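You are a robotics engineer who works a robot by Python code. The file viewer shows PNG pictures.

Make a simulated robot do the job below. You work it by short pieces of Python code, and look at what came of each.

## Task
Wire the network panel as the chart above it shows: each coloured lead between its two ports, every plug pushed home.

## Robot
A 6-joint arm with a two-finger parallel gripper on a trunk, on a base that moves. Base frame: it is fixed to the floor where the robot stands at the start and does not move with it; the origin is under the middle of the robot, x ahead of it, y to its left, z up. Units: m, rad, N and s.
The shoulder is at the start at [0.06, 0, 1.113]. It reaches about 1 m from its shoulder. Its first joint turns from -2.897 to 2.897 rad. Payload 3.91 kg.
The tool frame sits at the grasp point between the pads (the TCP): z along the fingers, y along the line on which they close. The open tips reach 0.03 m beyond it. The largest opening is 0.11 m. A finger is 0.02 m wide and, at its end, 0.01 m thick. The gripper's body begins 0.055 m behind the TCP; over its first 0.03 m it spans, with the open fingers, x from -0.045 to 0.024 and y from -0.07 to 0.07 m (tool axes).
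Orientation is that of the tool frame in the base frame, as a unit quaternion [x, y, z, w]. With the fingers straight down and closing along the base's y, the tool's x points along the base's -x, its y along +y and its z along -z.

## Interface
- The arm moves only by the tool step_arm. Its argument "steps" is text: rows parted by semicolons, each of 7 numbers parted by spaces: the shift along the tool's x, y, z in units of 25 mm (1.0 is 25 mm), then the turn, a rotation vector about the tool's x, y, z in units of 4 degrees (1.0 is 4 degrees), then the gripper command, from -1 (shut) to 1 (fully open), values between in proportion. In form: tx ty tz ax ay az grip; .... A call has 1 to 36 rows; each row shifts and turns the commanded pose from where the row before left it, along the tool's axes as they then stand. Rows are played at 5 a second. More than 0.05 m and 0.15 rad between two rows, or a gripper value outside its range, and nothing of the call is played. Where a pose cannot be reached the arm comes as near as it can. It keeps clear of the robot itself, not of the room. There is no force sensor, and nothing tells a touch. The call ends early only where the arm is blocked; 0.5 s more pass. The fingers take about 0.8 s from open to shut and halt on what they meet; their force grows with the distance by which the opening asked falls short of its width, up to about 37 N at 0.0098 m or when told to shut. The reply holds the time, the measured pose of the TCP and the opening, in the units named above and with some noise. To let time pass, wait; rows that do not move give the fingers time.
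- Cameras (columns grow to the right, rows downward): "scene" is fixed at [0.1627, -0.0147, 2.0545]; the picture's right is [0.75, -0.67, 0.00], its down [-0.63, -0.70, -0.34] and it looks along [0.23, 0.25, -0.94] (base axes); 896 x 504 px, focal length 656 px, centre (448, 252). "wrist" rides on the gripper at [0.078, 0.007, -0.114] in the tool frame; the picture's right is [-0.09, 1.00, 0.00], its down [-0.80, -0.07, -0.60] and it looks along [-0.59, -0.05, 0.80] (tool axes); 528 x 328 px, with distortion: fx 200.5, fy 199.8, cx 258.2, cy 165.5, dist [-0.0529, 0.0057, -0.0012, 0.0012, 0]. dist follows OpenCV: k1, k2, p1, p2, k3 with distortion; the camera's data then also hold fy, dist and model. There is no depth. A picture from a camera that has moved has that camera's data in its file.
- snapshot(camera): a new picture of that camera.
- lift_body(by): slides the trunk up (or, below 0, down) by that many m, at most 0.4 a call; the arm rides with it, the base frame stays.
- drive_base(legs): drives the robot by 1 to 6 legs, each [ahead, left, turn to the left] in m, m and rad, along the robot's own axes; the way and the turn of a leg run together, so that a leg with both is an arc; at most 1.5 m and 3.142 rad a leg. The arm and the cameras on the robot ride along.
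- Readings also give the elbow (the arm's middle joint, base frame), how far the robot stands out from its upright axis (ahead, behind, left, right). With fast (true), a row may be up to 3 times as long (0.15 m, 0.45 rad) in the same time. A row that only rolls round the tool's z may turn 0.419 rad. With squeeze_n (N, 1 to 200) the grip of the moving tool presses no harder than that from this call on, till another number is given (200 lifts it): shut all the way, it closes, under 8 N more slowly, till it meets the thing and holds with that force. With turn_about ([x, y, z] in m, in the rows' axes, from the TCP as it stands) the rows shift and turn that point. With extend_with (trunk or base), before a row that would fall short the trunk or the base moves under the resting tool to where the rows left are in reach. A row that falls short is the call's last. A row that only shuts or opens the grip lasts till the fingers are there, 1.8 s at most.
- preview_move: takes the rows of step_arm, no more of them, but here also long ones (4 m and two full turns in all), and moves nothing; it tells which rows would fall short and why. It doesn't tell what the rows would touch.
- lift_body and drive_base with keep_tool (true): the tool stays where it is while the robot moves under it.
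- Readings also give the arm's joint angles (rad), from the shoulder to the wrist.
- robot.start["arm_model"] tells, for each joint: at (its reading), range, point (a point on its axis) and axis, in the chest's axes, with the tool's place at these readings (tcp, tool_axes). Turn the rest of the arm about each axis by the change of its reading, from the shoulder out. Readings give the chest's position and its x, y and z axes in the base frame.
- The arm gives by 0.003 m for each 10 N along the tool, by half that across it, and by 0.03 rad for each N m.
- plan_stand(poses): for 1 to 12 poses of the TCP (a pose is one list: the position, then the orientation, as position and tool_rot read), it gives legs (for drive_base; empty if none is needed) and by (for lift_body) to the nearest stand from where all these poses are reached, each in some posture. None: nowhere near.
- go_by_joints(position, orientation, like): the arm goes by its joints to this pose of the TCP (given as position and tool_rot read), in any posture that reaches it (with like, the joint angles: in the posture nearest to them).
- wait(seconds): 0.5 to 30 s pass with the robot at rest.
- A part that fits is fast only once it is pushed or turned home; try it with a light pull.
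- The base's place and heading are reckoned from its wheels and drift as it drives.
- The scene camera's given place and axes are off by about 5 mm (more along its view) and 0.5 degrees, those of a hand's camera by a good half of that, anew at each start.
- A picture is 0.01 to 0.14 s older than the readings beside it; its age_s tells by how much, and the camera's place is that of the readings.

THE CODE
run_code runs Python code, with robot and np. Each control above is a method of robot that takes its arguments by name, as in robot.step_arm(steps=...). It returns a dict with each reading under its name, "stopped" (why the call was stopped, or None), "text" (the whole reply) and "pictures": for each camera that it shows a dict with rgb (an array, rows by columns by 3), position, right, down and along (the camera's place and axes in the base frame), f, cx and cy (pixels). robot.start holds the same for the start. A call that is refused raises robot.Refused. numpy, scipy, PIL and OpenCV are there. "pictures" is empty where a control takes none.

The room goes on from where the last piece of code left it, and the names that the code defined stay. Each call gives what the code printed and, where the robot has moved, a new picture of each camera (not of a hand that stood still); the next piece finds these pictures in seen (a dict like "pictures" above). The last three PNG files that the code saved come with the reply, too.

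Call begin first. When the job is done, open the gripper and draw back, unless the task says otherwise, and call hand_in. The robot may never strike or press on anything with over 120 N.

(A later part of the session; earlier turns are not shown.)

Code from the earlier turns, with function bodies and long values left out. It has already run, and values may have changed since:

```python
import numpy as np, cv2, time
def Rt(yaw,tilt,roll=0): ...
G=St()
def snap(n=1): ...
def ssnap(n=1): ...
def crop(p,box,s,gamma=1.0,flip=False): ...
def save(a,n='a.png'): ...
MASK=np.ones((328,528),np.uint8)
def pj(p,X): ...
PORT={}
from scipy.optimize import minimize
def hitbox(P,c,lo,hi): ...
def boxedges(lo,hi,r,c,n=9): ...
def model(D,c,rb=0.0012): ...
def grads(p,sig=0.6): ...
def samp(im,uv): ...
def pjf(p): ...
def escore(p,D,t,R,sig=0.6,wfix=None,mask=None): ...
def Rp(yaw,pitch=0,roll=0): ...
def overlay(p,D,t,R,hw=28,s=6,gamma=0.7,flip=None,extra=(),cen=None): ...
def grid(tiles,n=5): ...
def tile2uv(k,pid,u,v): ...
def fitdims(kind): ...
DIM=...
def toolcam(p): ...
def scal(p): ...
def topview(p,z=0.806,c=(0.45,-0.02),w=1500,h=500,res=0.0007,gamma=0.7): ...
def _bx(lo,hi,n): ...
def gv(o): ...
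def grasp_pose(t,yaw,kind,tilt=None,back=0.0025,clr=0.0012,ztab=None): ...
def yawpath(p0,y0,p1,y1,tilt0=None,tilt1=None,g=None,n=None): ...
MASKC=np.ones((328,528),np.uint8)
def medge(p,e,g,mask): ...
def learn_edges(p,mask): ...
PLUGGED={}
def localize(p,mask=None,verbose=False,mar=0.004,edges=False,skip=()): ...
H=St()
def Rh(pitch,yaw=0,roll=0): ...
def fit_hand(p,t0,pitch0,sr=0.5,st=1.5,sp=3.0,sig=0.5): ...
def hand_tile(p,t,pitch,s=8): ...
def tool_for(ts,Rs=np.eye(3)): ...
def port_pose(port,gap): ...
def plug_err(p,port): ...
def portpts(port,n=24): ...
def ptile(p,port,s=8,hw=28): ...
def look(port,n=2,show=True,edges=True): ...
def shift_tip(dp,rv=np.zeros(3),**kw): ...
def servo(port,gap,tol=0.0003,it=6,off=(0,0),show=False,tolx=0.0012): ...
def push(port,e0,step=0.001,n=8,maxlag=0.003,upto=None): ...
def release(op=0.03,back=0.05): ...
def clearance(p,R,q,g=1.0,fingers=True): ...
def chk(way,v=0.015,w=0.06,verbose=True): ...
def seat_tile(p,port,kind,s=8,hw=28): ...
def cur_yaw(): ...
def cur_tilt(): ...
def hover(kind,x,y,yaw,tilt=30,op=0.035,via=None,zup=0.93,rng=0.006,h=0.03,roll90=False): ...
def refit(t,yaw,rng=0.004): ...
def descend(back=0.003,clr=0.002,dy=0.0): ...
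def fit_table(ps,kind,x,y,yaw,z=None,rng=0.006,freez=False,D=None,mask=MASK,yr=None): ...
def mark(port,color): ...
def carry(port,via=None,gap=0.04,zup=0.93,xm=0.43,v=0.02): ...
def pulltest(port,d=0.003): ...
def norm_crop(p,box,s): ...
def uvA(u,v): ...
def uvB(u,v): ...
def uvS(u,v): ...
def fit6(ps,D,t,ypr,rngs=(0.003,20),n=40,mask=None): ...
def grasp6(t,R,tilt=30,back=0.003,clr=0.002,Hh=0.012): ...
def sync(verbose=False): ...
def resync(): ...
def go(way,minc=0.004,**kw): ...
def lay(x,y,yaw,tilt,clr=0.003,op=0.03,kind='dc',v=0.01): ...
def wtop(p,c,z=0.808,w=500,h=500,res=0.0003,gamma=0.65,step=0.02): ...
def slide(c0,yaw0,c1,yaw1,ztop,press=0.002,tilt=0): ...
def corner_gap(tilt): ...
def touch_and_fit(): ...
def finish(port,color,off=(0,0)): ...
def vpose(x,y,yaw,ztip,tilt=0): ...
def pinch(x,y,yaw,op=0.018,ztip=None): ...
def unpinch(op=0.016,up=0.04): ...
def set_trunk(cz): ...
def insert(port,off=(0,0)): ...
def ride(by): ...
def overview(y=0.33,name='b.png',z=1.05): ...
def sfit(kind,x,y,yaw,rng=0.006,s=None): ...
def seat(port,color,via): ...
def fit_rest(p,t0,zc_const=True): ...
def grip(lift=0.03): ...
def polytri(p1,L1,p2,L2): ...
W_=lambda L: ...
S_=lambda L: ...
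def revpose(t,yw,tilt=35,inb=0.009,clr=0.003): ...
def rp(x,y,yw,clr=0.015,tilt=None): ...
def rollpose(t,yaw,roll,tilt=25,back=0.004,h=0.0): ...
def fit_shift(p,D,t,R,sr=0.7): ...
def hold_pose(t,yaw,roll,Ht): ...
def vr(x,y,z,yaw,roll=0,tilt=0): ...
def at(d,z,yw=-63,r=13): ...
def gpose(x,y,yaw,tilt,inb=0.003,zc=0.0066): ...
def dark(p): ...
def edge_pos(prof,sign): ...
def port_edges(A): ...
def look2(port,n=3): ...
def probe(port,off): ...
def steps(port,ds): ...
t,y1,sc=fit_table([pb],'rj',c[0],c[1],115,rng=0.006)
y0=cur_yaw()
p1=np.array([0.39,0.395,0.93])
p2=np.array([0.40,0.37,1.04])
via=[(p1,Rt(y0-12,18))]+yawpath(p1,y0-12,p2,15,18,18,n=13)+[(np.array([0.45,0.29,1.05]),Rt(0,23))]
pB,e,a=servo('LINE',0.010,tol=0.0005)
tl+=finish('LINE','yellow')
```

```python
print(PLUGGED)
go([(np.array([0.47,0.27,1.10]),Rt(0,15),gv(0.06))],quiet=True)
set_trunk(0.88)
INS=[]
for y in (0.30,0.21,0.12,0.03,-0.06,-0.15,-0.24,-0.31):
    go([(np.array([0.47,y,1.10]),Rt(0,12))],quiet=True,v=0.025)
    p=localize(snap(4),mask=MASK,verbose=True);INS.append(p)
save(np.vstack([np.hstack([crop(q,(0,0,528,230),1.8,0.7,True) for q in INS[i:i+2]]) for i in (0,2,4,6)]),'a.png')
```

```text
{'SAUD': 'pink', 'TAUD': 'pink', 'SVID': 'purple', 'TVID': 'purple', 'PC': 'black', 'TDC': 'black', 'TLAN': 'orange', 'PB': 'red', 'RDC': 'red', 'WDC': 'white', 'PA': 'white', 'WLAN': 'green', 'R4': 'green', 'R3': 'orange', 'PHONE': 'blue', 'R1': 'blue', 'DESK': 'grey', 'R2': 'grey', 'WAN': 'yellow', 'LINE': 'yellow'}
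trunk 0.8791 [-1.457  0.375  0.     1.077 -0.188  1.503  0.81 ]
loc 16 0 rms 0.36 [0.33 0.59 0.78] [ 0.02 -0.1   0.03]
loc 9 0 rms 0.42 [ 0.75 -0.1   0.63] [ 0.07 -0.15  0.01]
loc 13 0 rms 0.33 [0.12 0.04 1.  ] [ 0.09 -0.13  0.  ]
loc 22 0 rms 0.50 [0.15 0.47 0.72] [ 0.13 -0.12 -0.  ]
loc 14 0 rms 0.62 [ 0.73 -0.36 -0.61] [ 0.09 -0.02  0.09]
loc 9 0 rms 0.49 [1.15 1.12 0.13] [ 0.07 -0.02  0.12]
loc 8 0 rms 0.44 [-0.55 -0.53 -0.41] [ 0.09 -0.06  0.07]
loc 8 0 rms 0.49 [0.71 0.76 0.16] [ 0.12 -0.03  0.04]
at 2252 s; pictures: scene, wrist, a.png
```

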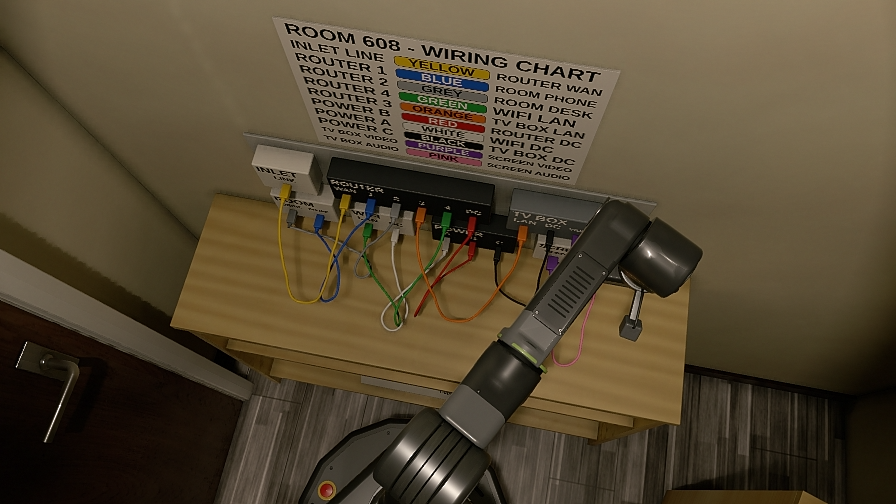

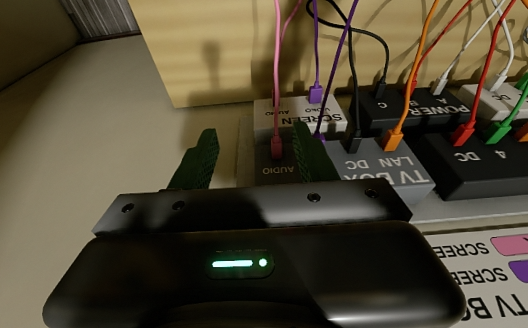

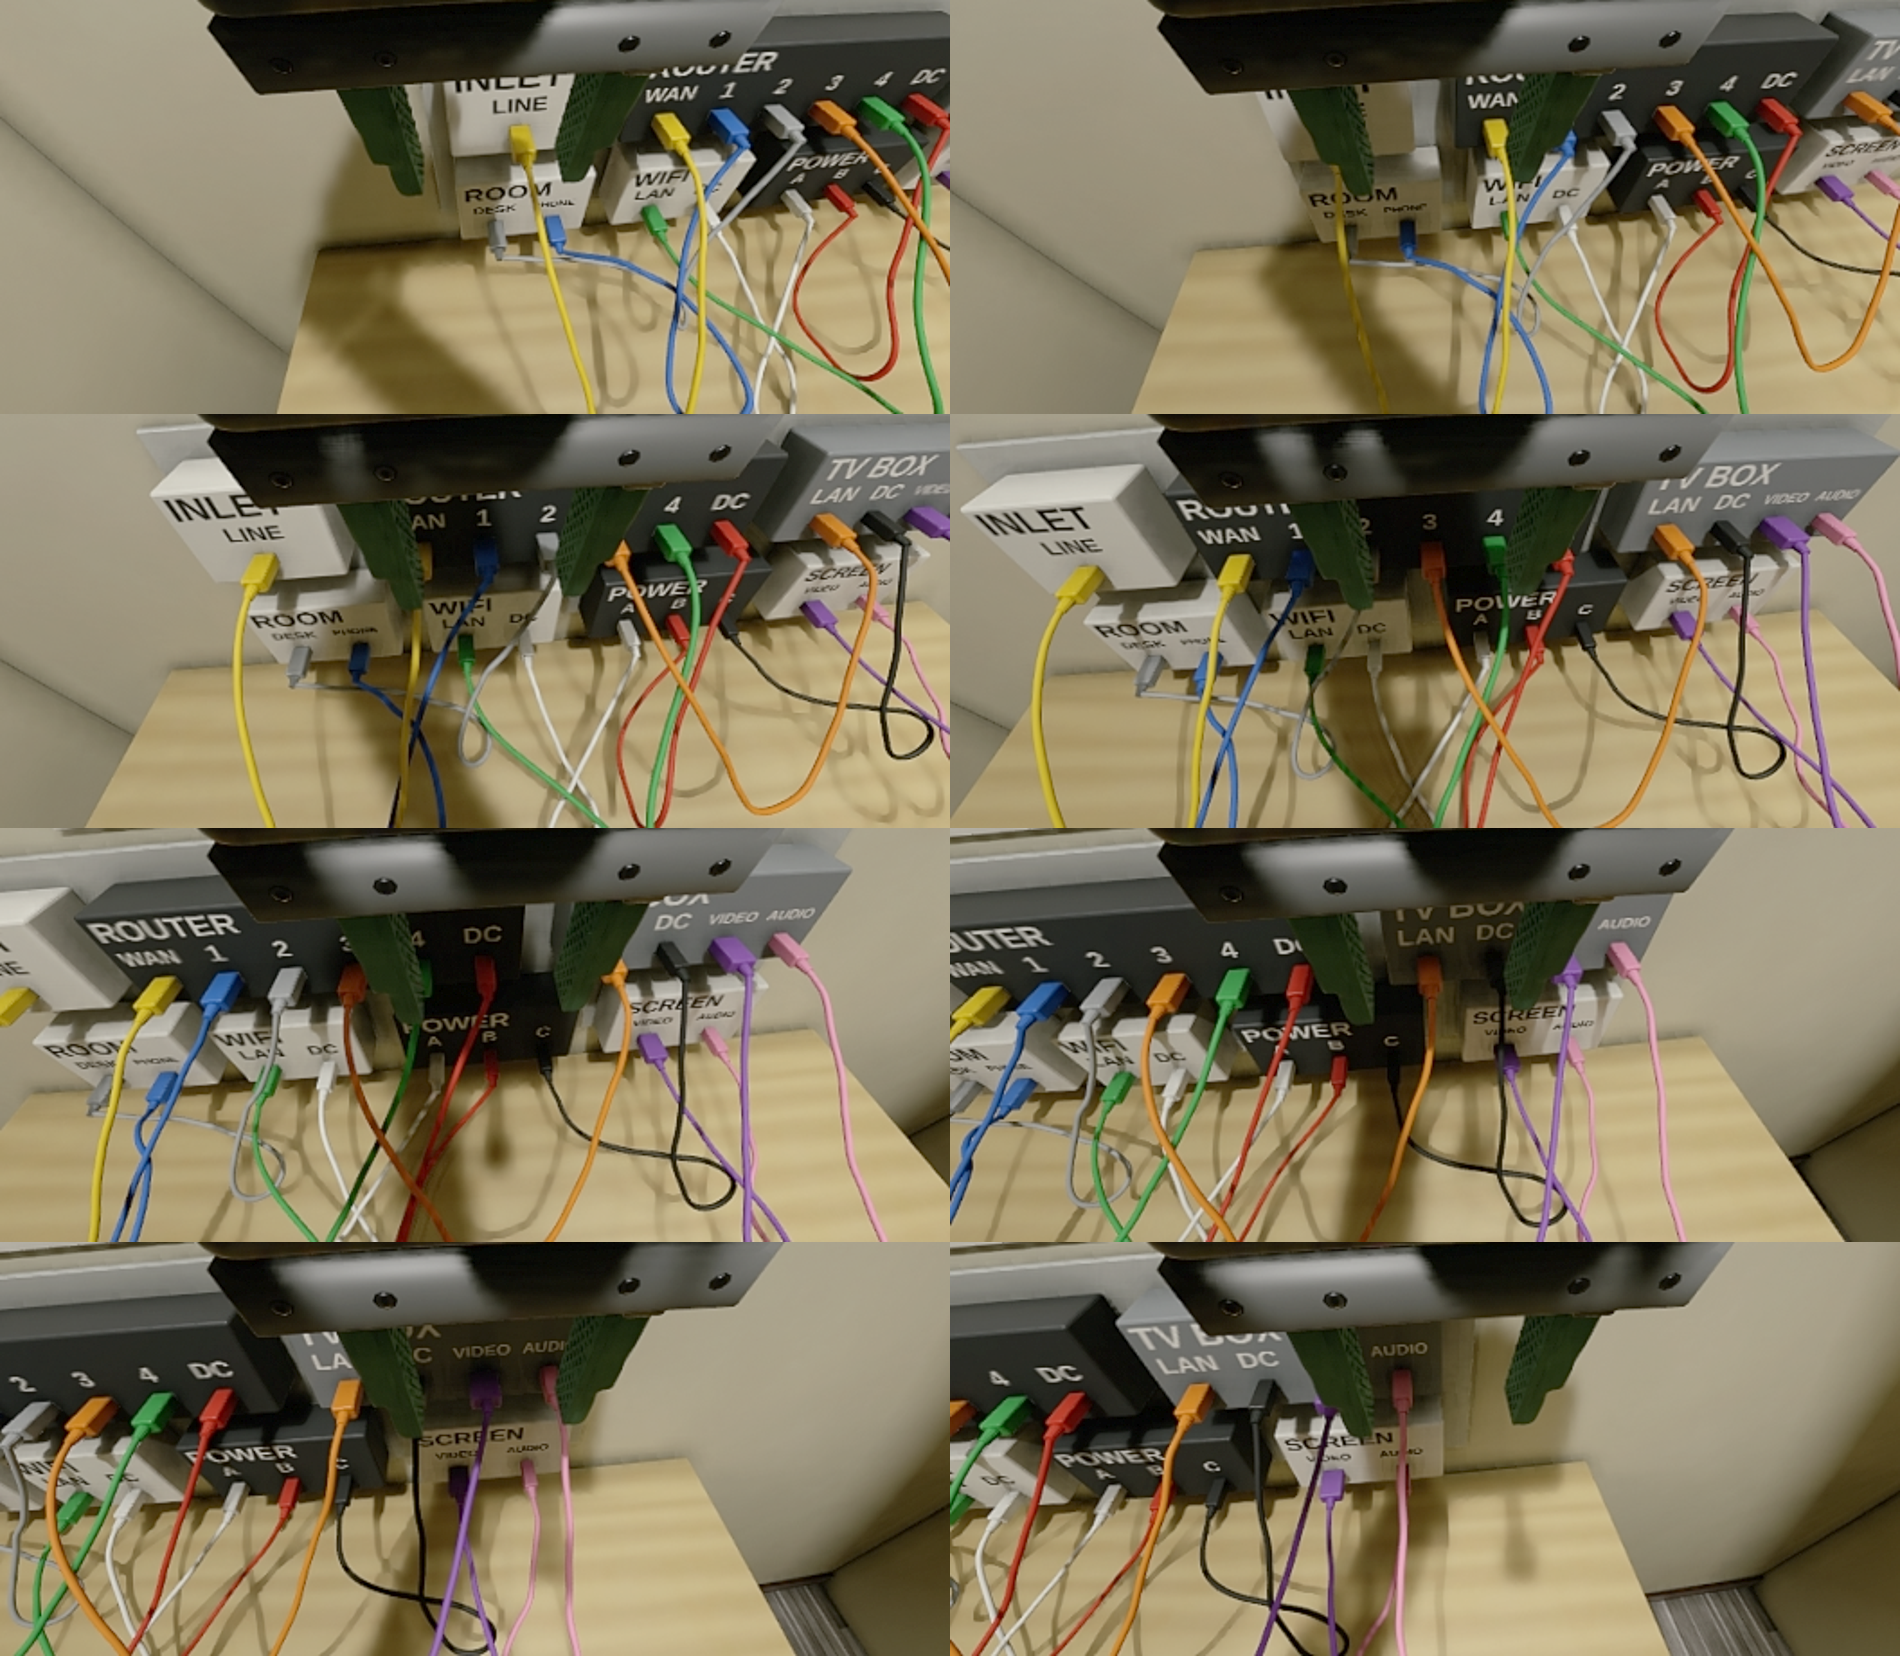

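```python
KIND={'pink':'au','purple':'hd','black':'dc','red':'dc','white':'dc'}
tiles=[]
for port,col in PLUGGED.items():
    D=list(DIM[KIND.get(col,'rj')]);D[3]=1e-5
    ps=[q for q in INS if 0.0<abs(q['position'][1]-PORT[port][1])<0.21 and 15<pj(q,PORT[port])[0]<510]
    def sc(v): return -np.mean([escore(q,D,PORT[port]+np.array(v)*1e-3,np.eye(3),0.6,mask=MASK) for q in ps])
    gx=np.arange(-6,2.1,0.5);v0=[gx[np.argmin([sc([g,0,0]) for g in gx])],0,0]
    r=minimize(lambda v:sc(v)+0.004*(v[1]**2+v[2]**2),v0,method='Nelder-Mead',options=dict(initial_simplex=np.r_[[v0],v0+0.5*np.eye(3)],xatol=0.03,fatol=1e-5))
    print('%-6s %-7s gap %.1f mm  dy %.1f dz %.1f score %.3f n %d'%(port,col,-r.x[0],r.x[1],r.x[2],-r.fun,len(ps)))
    q=max(ps,key=lambda q:escore(q,D,PORT[port],np.eye(3),0.6,mask=MASK)*(abs(q['position'][1]-PORT[port][1])>0.05))
    uv=pj(q,PORT[port]-[0.012,0,0]);u,v=int(uv[0]),int(uv[1])
    t=crop(q,(u-22,v-22,u+22,v+22),7,0.55,True).copy();cv2.putText(t,port,(4,22),cv2.FONT_HERSHEY_SIMPLEX,0.7,(0,255,255),2);tiles.append(t)
save(np.vstack([np.hstack(tiles[i:i+5]) for i in range(0,20,5)]),'a.png')
```

```text
SAUD   pink    gap 0.5 mm  dy 0.2 dz -0.1 score 0.278 n 3
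TAUD   pink    gap 2.4 mm  dy 0.1 dz 0.3 score 0.166 n 3
SVID   purple  gap 0.5 mm  dy 0.0 dz -0.1 score 0.306 n 4
TVID   purple  gap 1.0 mm  dy 0.3 dz -0.2 score 0.148 n 4
PC     black   gap 1.4 mm  dy 0.2 dz -0.0 score 0.211 n 5
TDC    black   gap 5.9 mm  dy 0.3 dz 0.1 score 0.078 n 4
TLAN   orange  gap 0.8 mm  dy 0.0 dz -0.2 score 0.179 n 5
PB     red     gap 0.8 mm  dy 0.1 dz 0.3 score 0.305 n 5
RDC    red     gap 0.8 mm  dy 0.0 dz -0.3 score 0.179 n 5
WDC    white   gap 0.5 mm  dy -0.1 dz -0.3 score 0.232 n 4
PA     white   gap 0.7 mm  dy -0.1 dz -0.1 score 0.299 n 4
WLAN   green   gap 0.4 mm  dy -0.2 dz 0.0 score 0.312 n 5
R4     green   gap 1.4 mm  dy -0.0 dz 0.1 score 0.141 n 4
R3     orange  gap 0.8 mm  dy -0.2 dz 0.3 score 0.193 n 5
PHONE  blue    gap 0.3 mm  dy 0.2 dz -0.2 score 0.320 n 4
R1     blue    gap 0.9 mm  dy 0.2 dz 0.1 score 0.172 n 5
DESK   grey    gap -0.2 mm  dy -0.1 dz 0.0 score 0.231 n 3
R2     grey    gap 1.0 mm  dy 0.2 dz 0.2 score 0.128 n 4
WAN    yellow  gap 1.4 mm  dy 0.2 dz -0.1 score 0.180 n 4
LINE   yellow  gap 0.9 mm  dy -0.0 dz -0.3 score 0.215 n 3
at 2252 s; pictures: a.png
```

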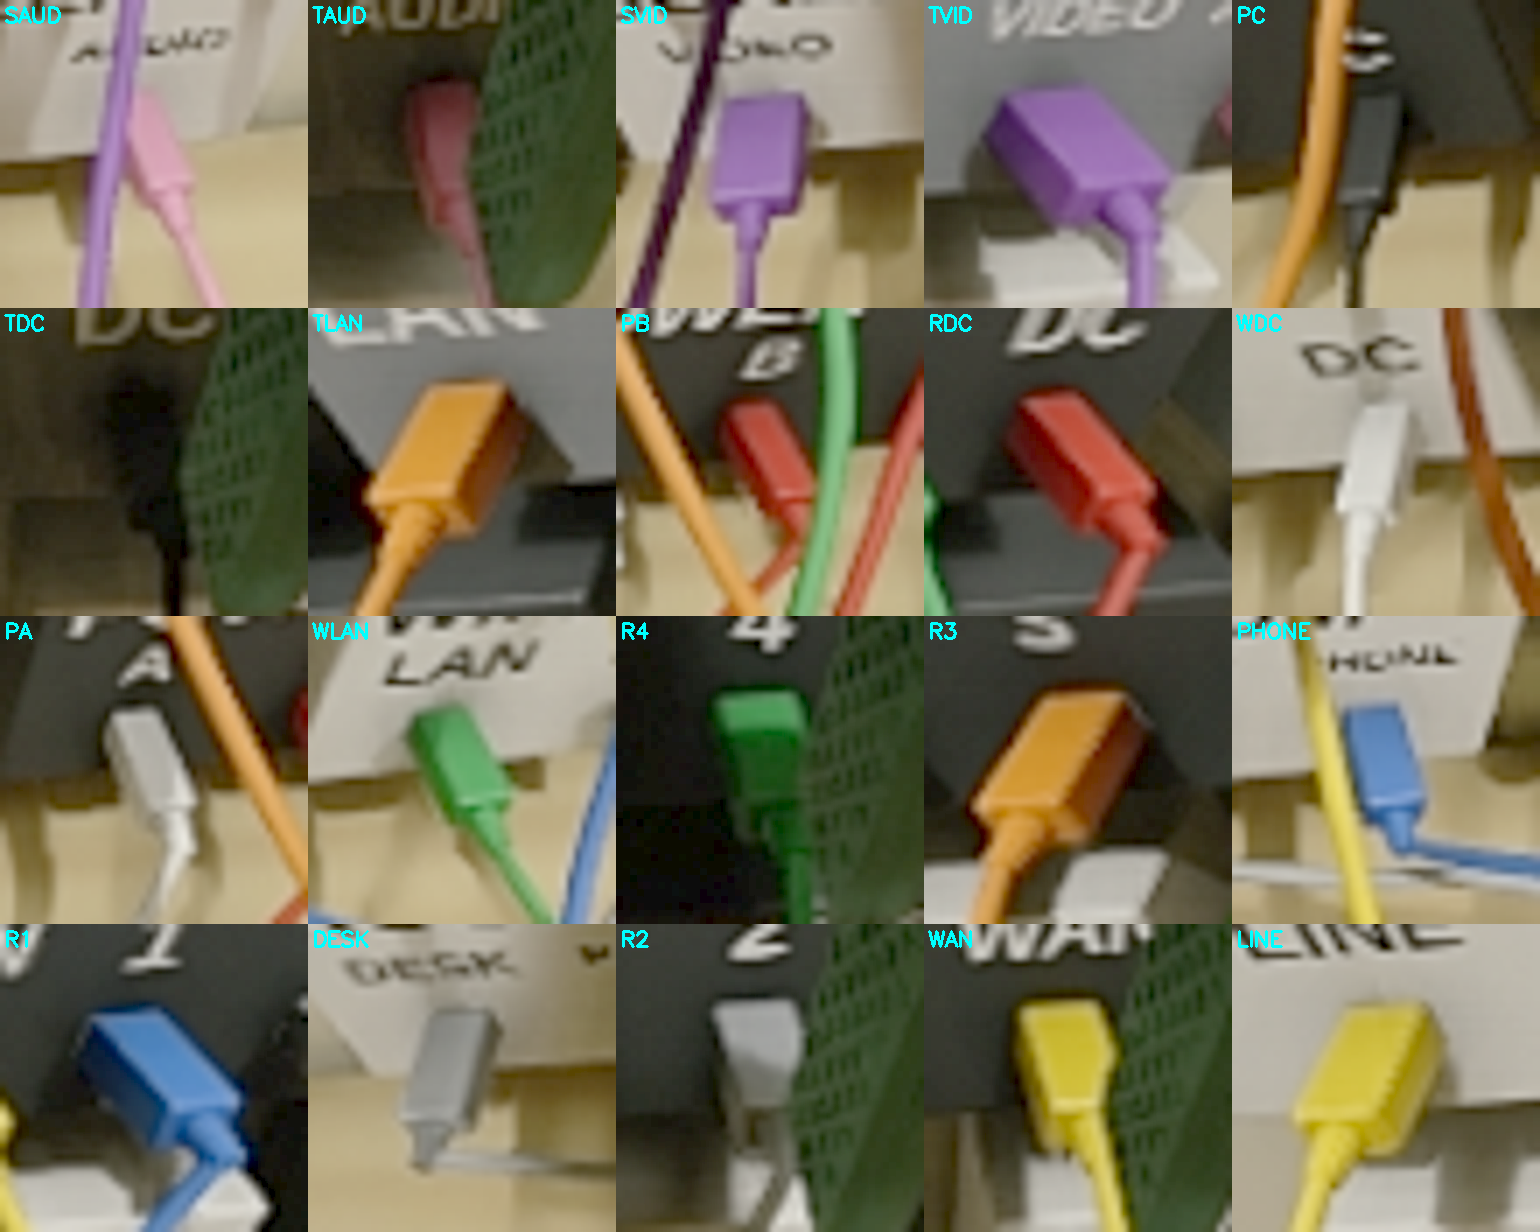

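```python
INS2=[]
go([(np.array([0.46,-0.33,1.09]),Rt(0,15),gv(0.016))],quiet=True)
for y in (-0.37,-0.30,-0.21,-0.12,-0.04,0.06,0.15,0.24):
    go([(np.array([0.475,y,1.085]),Rt(0,8))],quiet=True,v=0.025)
    p=localize(snap(5),mask=MASK*MASKC,verbose=True);INS2.append(p)
ONES=np.ones_like(MASK)
def gapfit(port,ps,show=True):
    col=PLUGGED[port];D=list(DIM[KIND.get(col,'rj')]);D[3]=1e-5
    def ok(q):
        for X in (PORT[port],PORT[port]-[0.03,0,0]):
            u,v=pj(q,X)
            if not(14<u<514 and 14<v<182) or (200<u<310 and v>112): return False
        return abs(q['position'][1]-PORT[port][1])<0.2
    ps=[q for q in ps if ok(q)]
    if not ps: print(port,'no view');return []
    def sc(v,qs=ps): return -np.mean([escore(q,D,PORT[port]+np.array(v)*1e-3,np.eye(3),0.6) for q in qs])
    gx=np.arange(-6,2.1,0.25);v0=[gx[np.argmin([sc([g,0,0]) for g in gx])],0,0]
    r=minimize(lambda v:sc(v)+0.004*(v[1]**2+v[2]**2),v0,method='Nelder-Mead',options=dict(initial_simplex=np.r_[[v0],v0+0.5*np.eye(3)],xatol=0.03,fatol=1e-5))
    each=[-gx[np.argmin([sc([g,r.x[1],r.x[2]],[q]) for g in gx])] for q in ps]
    print('%-6s %-7s gap %.1f mm  dy %.1f dz %.1f score %.3f each'%(port,col,-r.x[0],r.x[1],r.x[2],-r.fun),np.round(each,1))
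    ps=sorted(ps,key=lambda q:sc(r.x,[q]))[:2]
    return [overlay(q,D,PORT[port],np.eye(3),24,7) for q in ps]
T={}
for port in PLUGGED: T[port]=gapfit(port,INS2)
tiles=sum([T[k] for k in ('TAUD','TDC','PC','R4','WAN')],[])
while len(tiles)%5: tiles.append(tiles[0]*0)
save(np.vstack([np.hstack(tiles[i:i+5]) for i in range(0,len(tiles),5)]),'a.png')
```

```text
loc 6 0 rms 0.47 [-0.07  0.48  0.05] [ 0.05 -0.09 -0.02]
loc 5 0 rms 0.57 [ 1.15 -0.1  -0.79] [ 0.04  0.06 -0.1 ]
loc 6 0 rms 0.48 [ 0.6  -0.91 -0.44] [ 0.08 -0.1   0.04]
loc 4 0 rms 0.44 [ 0.46 -0.58  0.24] [-0.01 -0.2   0.05]
loc 5 0 rms 0.49 [-0.82  0.3   0.4 ] [-0.02  0.04 -0.06]
loc 15 0 rms 0.59 [-0.09 -1.03  0.19] [-0.04 -0.11  0.01]
loc 5 0 rms 0.53 [ 0.7  -0.86  0.12] [ 0.17 -0.18  0.  ]
loc 7 0 rms 0.45 [0.13 0.43 0.02] [ 0.06 -0.14  0.02]
SAUD   pink    gap 0.6 mm  dy 0.0 dz -0.1 score 0.282 each [ 0.8 -0. ]
TAUD   pink    gap 0.8 mm  dy 0.4 dz -0.6 score 0.284 each [1.  0.8 0.2]
SVID   purple  gap 0.6 mm  dy 0.1 dz 0.0 score 0.335 each [0.5 0.5 1. ]
TVID   purple  gap 0.7 mm  dy 0.3 dz -0.4 score 0.300 each [0.8 0.5]
PC     black   gap 1.4 mm  dy -0.0 dz -0.1 score 0.229 each [1.2 1.  2. ]
TDC    black   gap 0.5 mm  dy 0.3 dz -0.2 score 0.239 each [0.5 0.8 0.5]
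TLAN   orange  gap 0.6 mm  dy 0.1 dz -0.4 score 0.294 each [0.5 1.2 0.5]
PB     red     gap 0.1 mm  dy 0.5 dz 0.2 score 0.333 each [ 0.5 -1.2]
RDC    red     gap 1.0 mm  dy -0.0 dz -0.4 score 0.286 each [1.  3.2 1. ]
WDC    white   gap 0.4 mm  dy -0.2 dz -0.5 score 0.260 each [-0.   0.8  0.5]
PA     white   gap 0.2 mm  dy 0.2 dz -0.0 score 0.335 each [-0.  -0.   0.5]
WLAN   green   gap 0.4 mm  dy -0.2 dz 0.1 score 0.332 each [0.2 0.5]
R4     green   gap 0.8 mm  dy -0.0 dz -0.1 score 0.313 each [0.8 0.8 0.8]
R3     orange  gap 0.8 mm  dy 0.1 dz 0.3 score 0.303 each [0.5 1.2 1. ]
PHONE  blue    gap 0.4 mm  dy 0.1 dz -0.0 score 0.321 each [0.5 0.2]
R1     blue    gap 0.8 mm  dy 0.2 dz 0.0 score 0.264 each [0.8 1.2 1. ]
DESK   grey    gap 0.2 mm  dy -0.1 dz -0.1 score 0.243 each [0.2]
R2     grey    gap 0.8 mm  dy 0.4 dz 0.3 score 0.326 each [0.5 1.  0.8 0.8]
WAN    yellow  gap 0.5 mm  dy 0.2 dz -0.0 score 0.344 each [0.5 0.5 0.8]
LINE   yellow  gap 0.4 mm  dy -0.1 dz -0.3 score 0.275 each [0.5]
at 2268 s; pictures: scene, wrist, a.png
```

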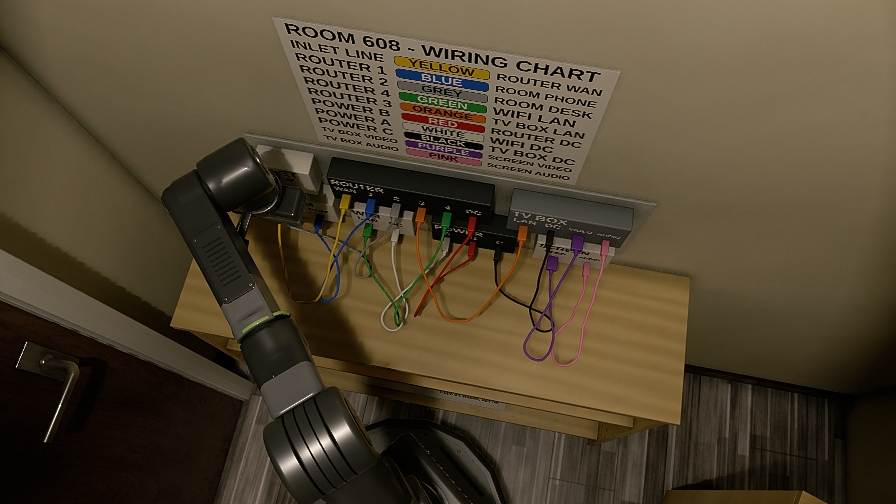

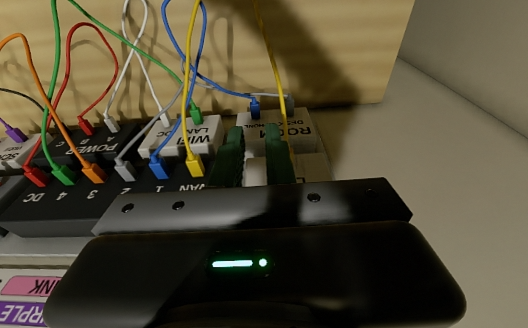

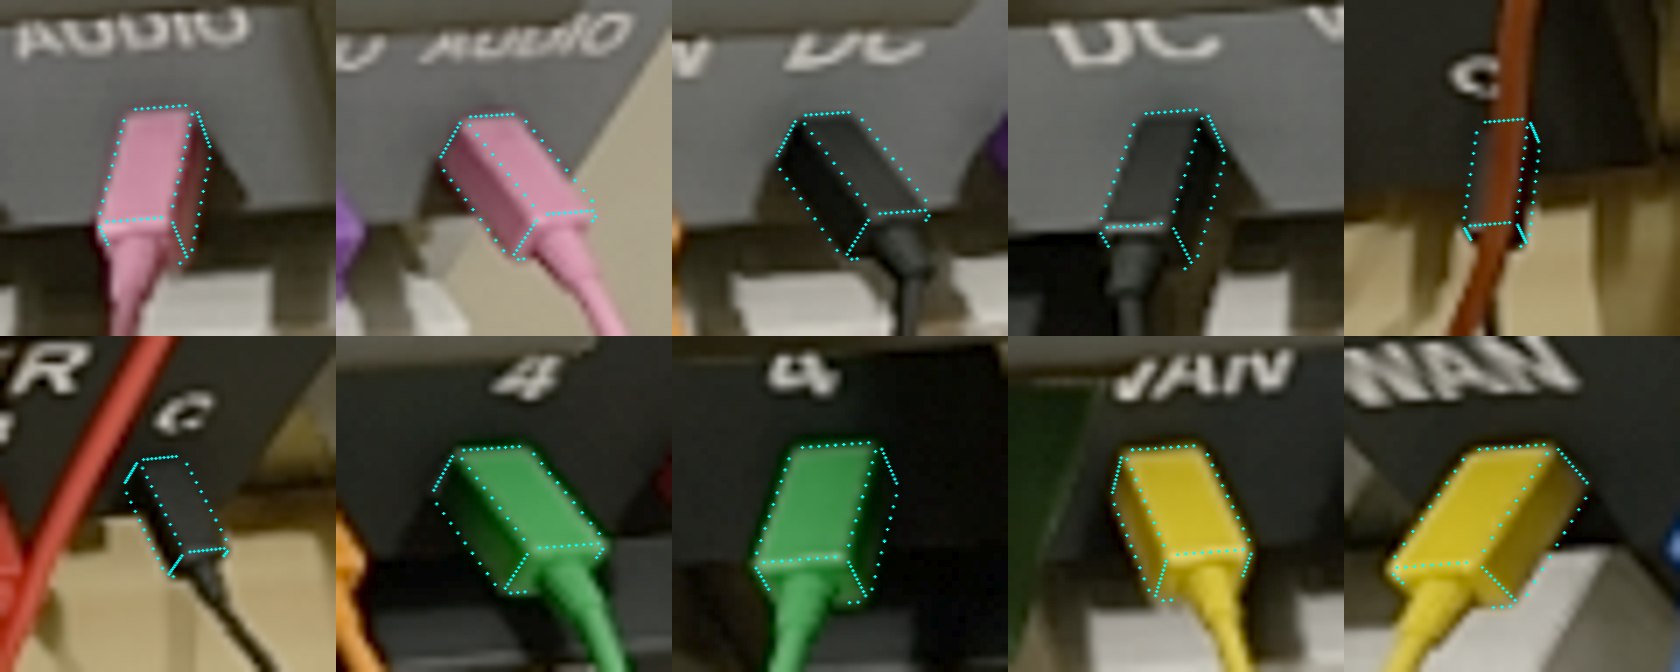

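```python
import inspect
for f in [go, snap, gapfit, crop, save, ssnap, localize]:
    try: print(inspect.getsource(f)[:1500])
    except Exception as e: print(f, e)
print(PORT)
print(type(INS2), list(INS2.keys()) if hasattr(INS2,'keys') else len(INS2))
r=robot.snapshot(camera='scene')
from PIL import Image
Image.fromarray(r['pictures']['scene']['rgb']).resize((1792,1008),Image.LANCZOS).save('a.png')
print(r['text'])
```

```text
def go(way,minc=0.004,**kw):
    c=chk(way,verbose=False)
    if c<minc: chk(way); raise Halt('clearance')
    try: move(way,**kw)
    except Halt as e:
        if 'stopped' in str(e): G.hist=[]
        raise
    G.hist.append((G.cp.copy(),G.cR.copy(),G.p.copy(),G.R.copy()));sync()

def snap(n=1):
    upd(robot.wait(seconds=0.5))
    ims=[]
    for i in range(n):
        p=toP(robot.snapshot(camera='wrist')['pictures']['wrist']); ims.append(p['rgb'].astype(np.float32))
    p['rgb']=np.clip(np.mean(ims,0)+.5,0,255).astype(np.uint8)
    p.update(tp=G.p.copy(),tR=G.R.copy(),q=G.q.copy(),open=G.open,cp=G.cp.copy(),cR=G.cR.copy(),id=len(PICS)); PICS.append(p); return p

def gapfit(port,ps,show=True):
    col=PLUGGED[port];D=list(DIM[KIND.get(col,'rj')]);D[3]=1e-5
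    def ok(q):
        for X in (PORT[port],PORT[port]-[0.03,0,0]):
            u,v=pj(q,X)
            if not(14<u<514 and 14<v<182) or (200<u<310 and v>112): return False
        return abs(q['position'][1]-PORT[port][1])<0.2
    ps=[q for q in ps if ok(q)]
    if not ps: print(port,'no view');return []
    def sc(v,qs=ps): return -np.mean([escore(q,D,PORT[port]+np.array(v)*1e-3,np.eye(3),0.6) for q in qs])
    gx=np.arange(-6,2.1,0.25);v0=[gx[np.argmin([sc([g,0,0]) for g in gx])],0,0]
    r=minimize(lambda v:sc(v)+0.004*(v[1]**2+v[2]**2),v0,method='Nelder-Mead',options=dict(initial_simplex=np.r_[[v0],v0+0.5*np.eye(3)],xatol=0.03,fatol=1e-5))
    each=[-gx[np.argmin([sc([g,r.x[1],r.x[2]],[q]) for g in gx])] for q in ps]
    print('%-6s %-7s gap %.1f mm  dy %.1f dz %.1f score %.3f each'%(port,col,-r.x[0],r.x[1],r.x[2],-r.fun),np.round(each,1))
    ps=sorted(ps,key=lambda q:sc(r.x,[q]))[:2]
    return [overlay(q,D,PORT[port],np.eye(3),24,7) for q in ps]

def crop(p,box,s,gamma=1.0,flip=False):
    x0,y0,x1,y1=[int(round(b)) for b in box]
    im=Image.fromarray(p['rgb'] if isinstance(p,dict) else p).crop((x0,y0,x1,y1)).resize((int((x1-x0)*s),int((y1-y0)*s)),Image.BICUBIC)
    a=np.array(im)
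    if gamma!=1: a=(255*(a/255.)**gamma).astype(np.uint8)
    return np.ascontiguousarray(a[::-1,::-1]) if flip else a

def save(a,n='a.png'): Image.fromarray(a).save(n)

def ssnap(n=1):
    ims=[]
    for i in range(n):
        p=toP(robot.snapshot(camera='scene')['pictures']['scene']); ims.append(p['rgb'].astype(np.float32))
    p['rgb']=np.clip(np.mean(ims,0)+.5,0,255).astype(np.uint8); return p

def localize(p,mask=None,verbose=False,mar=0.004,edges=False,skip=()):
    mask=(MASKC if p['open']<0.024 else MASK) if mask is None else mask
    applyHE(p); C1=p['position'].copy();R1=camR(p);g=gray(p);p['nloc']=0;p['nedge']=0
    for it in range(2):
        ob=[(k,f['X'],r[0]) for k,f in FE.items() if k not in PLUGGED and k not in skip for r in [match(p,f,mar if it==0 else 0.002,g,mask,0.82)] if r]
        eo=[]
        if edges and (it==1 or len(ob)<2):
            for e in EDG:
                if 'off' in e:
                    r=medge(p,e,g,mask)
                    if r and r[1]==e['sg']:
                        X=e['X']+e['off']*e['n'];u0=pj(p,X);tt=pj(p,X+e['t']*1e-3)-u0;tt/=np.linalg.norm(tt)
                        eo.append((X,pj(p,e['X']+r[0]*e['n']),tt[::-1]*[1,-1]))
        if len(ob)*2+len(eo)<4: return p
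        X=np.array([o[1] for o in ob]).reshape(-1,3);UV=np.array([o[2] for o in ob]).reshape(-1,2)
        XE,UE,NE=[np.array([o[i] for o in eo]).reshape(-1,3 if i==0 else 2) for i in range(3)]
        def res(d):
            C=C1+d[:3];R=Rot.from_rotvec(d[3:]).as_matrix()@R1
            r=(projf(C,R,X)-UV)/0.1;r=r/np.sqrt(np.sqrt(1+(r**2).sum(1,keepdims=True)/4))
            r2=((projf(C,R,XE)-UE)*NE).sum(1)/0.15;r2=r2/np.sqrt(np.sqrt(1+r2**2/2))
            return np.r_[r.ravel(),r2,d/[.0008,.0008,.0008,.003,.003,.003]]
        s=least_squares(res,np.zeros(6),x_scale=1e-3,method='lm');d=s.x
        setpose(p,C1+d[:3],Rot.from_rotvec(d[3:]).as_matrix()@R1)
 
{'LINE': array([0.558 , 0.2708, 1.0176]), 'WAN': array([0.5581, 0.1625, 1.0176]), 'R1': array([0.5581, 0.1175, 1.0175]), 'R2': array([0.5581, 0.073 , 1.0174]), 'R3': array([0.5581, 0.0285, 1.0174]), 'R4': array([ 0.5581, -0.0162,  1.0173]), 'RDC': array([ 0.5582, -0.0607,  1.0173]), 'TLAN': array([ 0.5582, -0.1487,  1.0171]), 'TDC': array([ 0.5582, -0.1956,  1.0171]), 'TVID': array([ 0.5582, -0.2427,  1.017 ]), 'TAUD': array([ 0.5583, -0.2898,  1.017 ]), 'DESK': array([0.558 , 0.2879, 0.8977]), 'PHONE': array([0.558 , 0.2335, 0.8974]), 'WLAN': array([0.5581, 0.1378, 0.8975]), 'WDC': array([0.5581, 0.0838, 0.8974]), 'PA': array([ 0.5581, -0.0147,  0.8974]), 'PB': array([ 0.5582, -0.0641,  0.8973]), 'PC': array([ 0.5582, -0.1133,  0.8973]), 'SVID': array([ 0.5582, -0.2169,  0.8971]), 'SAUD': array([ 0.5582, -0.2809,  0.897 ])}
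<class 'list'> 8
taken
at 2268 s; pictures: a.png
```

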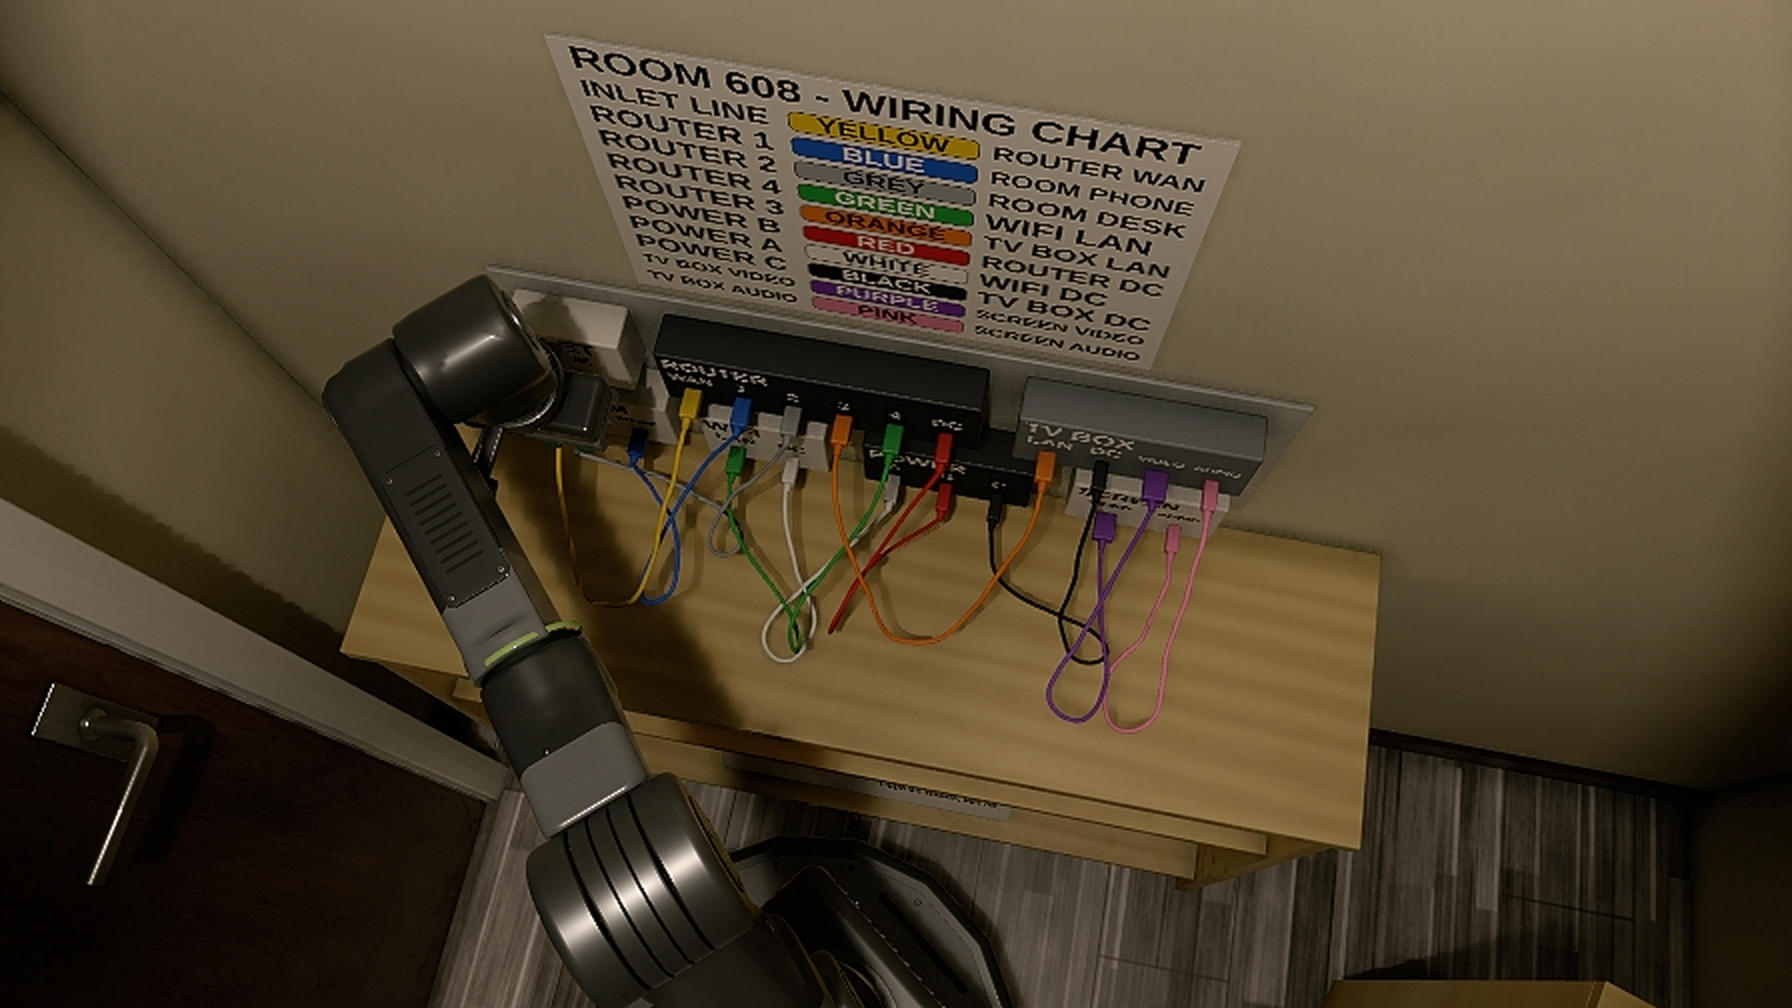

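```python
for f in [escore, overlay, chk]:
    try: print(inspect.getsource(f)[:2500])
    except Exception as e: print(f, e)
print(DIM, KIND)
tiles=[]
for q in INS2:
    u,v=pj(q,PORT['PC']); u2,v2=pj(q,PORT['PC']-[0.03,0,0])
    print(np.round(q['tp'],3),np.round(q['position'],3),np.round([u,v,u2,v2],1), q['open'], q.get('nloc'), q.get('nedge'))
    if 14<u<514 and 14<v<300:
        tiles.append(crop(q,(u-40,v-30,u+40,v+50),6,0.5,True))
save(grid(tiles),'a.png')
```

```text
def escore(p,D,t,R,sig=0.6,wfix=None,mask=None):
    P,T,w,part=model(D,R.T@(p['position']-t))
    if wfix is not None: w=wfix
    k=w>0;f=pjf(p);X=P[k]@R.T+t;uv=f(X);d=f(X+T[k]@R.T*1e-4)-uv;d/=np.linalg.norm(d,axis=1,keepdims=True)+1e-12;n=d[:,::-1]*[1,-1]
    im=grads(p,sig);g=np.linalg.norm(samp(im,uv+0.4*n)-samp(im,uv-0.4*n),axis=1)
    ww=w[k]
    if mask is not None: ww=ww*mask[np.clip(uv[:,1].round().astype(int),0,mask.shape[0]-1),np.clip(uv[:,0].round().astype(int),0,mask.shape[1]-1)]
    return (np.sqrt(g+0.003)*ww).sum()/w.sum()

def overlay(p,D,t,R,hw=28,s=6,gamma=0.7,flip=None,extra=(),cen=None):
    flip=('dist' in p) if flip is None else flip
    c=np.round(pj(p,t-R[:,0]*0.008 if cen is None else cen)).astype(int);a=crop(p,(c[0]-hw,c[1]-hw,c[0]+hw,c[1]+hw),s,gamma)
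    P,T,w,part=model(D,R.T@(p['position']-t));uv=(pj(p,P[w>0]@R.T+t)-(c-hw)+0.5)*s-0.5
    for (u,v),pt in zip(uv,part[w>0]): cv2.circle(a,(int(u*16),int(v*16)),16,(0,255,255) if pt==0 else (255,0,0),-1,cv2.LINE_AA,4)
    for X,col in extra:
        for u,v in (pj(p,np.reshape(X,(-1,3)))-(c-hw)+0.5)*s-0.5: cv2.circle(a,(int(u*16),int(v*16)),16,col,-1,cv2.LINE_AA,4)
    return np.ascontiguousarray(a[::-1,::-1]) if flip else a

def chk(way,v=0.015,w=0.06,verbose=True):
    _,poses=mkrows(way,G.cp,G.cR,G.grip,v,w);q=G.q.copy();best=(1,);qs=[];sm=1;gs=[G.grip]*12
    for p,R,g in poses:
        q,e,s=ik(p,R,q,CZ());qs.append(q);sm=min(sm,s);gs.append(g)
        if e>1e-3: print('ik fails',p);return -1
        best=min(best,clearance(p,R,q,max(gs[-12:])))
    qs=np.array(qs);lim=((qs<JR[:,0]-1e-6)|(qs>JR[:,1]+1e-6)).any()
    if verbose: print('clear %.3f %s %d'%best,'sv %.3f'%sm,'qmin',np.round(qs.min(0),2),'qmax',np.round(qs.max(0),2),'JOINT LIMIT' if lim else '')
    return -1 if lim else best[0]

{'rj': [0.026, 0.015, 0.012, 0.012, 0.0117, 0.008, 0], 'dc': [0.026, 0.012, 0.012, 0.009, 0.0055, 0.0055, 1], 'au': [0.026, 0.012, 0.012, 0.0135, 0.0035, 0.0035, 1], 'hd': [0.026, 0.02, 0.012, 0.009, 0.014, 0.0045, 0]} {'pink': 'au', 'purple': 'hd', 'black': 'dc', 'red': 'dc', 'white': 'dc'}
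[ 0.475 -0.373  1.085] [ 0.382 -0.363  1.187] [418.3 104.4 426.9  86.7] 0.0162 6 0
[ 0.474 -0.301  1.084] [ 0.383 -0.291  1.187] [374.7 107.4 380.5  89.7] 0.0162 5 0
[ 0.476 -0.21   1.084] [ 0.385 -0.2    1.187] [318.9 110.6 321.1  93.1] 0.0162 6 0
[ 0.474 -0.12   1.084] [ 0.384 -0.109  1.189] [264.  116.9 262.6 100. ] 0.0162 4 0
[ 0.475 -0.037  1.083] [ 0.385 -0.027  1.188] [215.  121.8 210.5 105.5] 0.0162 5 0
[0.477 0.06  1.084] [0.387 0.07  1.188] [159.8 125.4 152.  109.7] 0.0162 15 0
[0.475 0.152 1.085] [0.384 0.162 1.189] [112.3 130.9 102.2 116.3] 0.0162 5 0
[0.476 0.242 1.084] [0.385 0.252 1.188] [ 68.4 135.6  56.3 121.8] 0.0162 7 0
at 2268 s; pictures: none, as the robot has not moved
```

View a.png

```text
The path a.png is not an absolute path, it should start with `/`. Maybe you meant /a.png?
```

```python
tiles=[]
for q in INS2[1:5]:
    u,v=pj(q,PORT['PC'])
    tiles.append(crop(q,(u-30,v-35,u+30,v+20),8,0.45,True))
save(grid(tiles),'b.png')
q=INS2[2]
save(crop(q,(200,20,420,200),6,0.5,True),'c.png')
```

```text
at 2268 s; pictures: b.png, c.png
```

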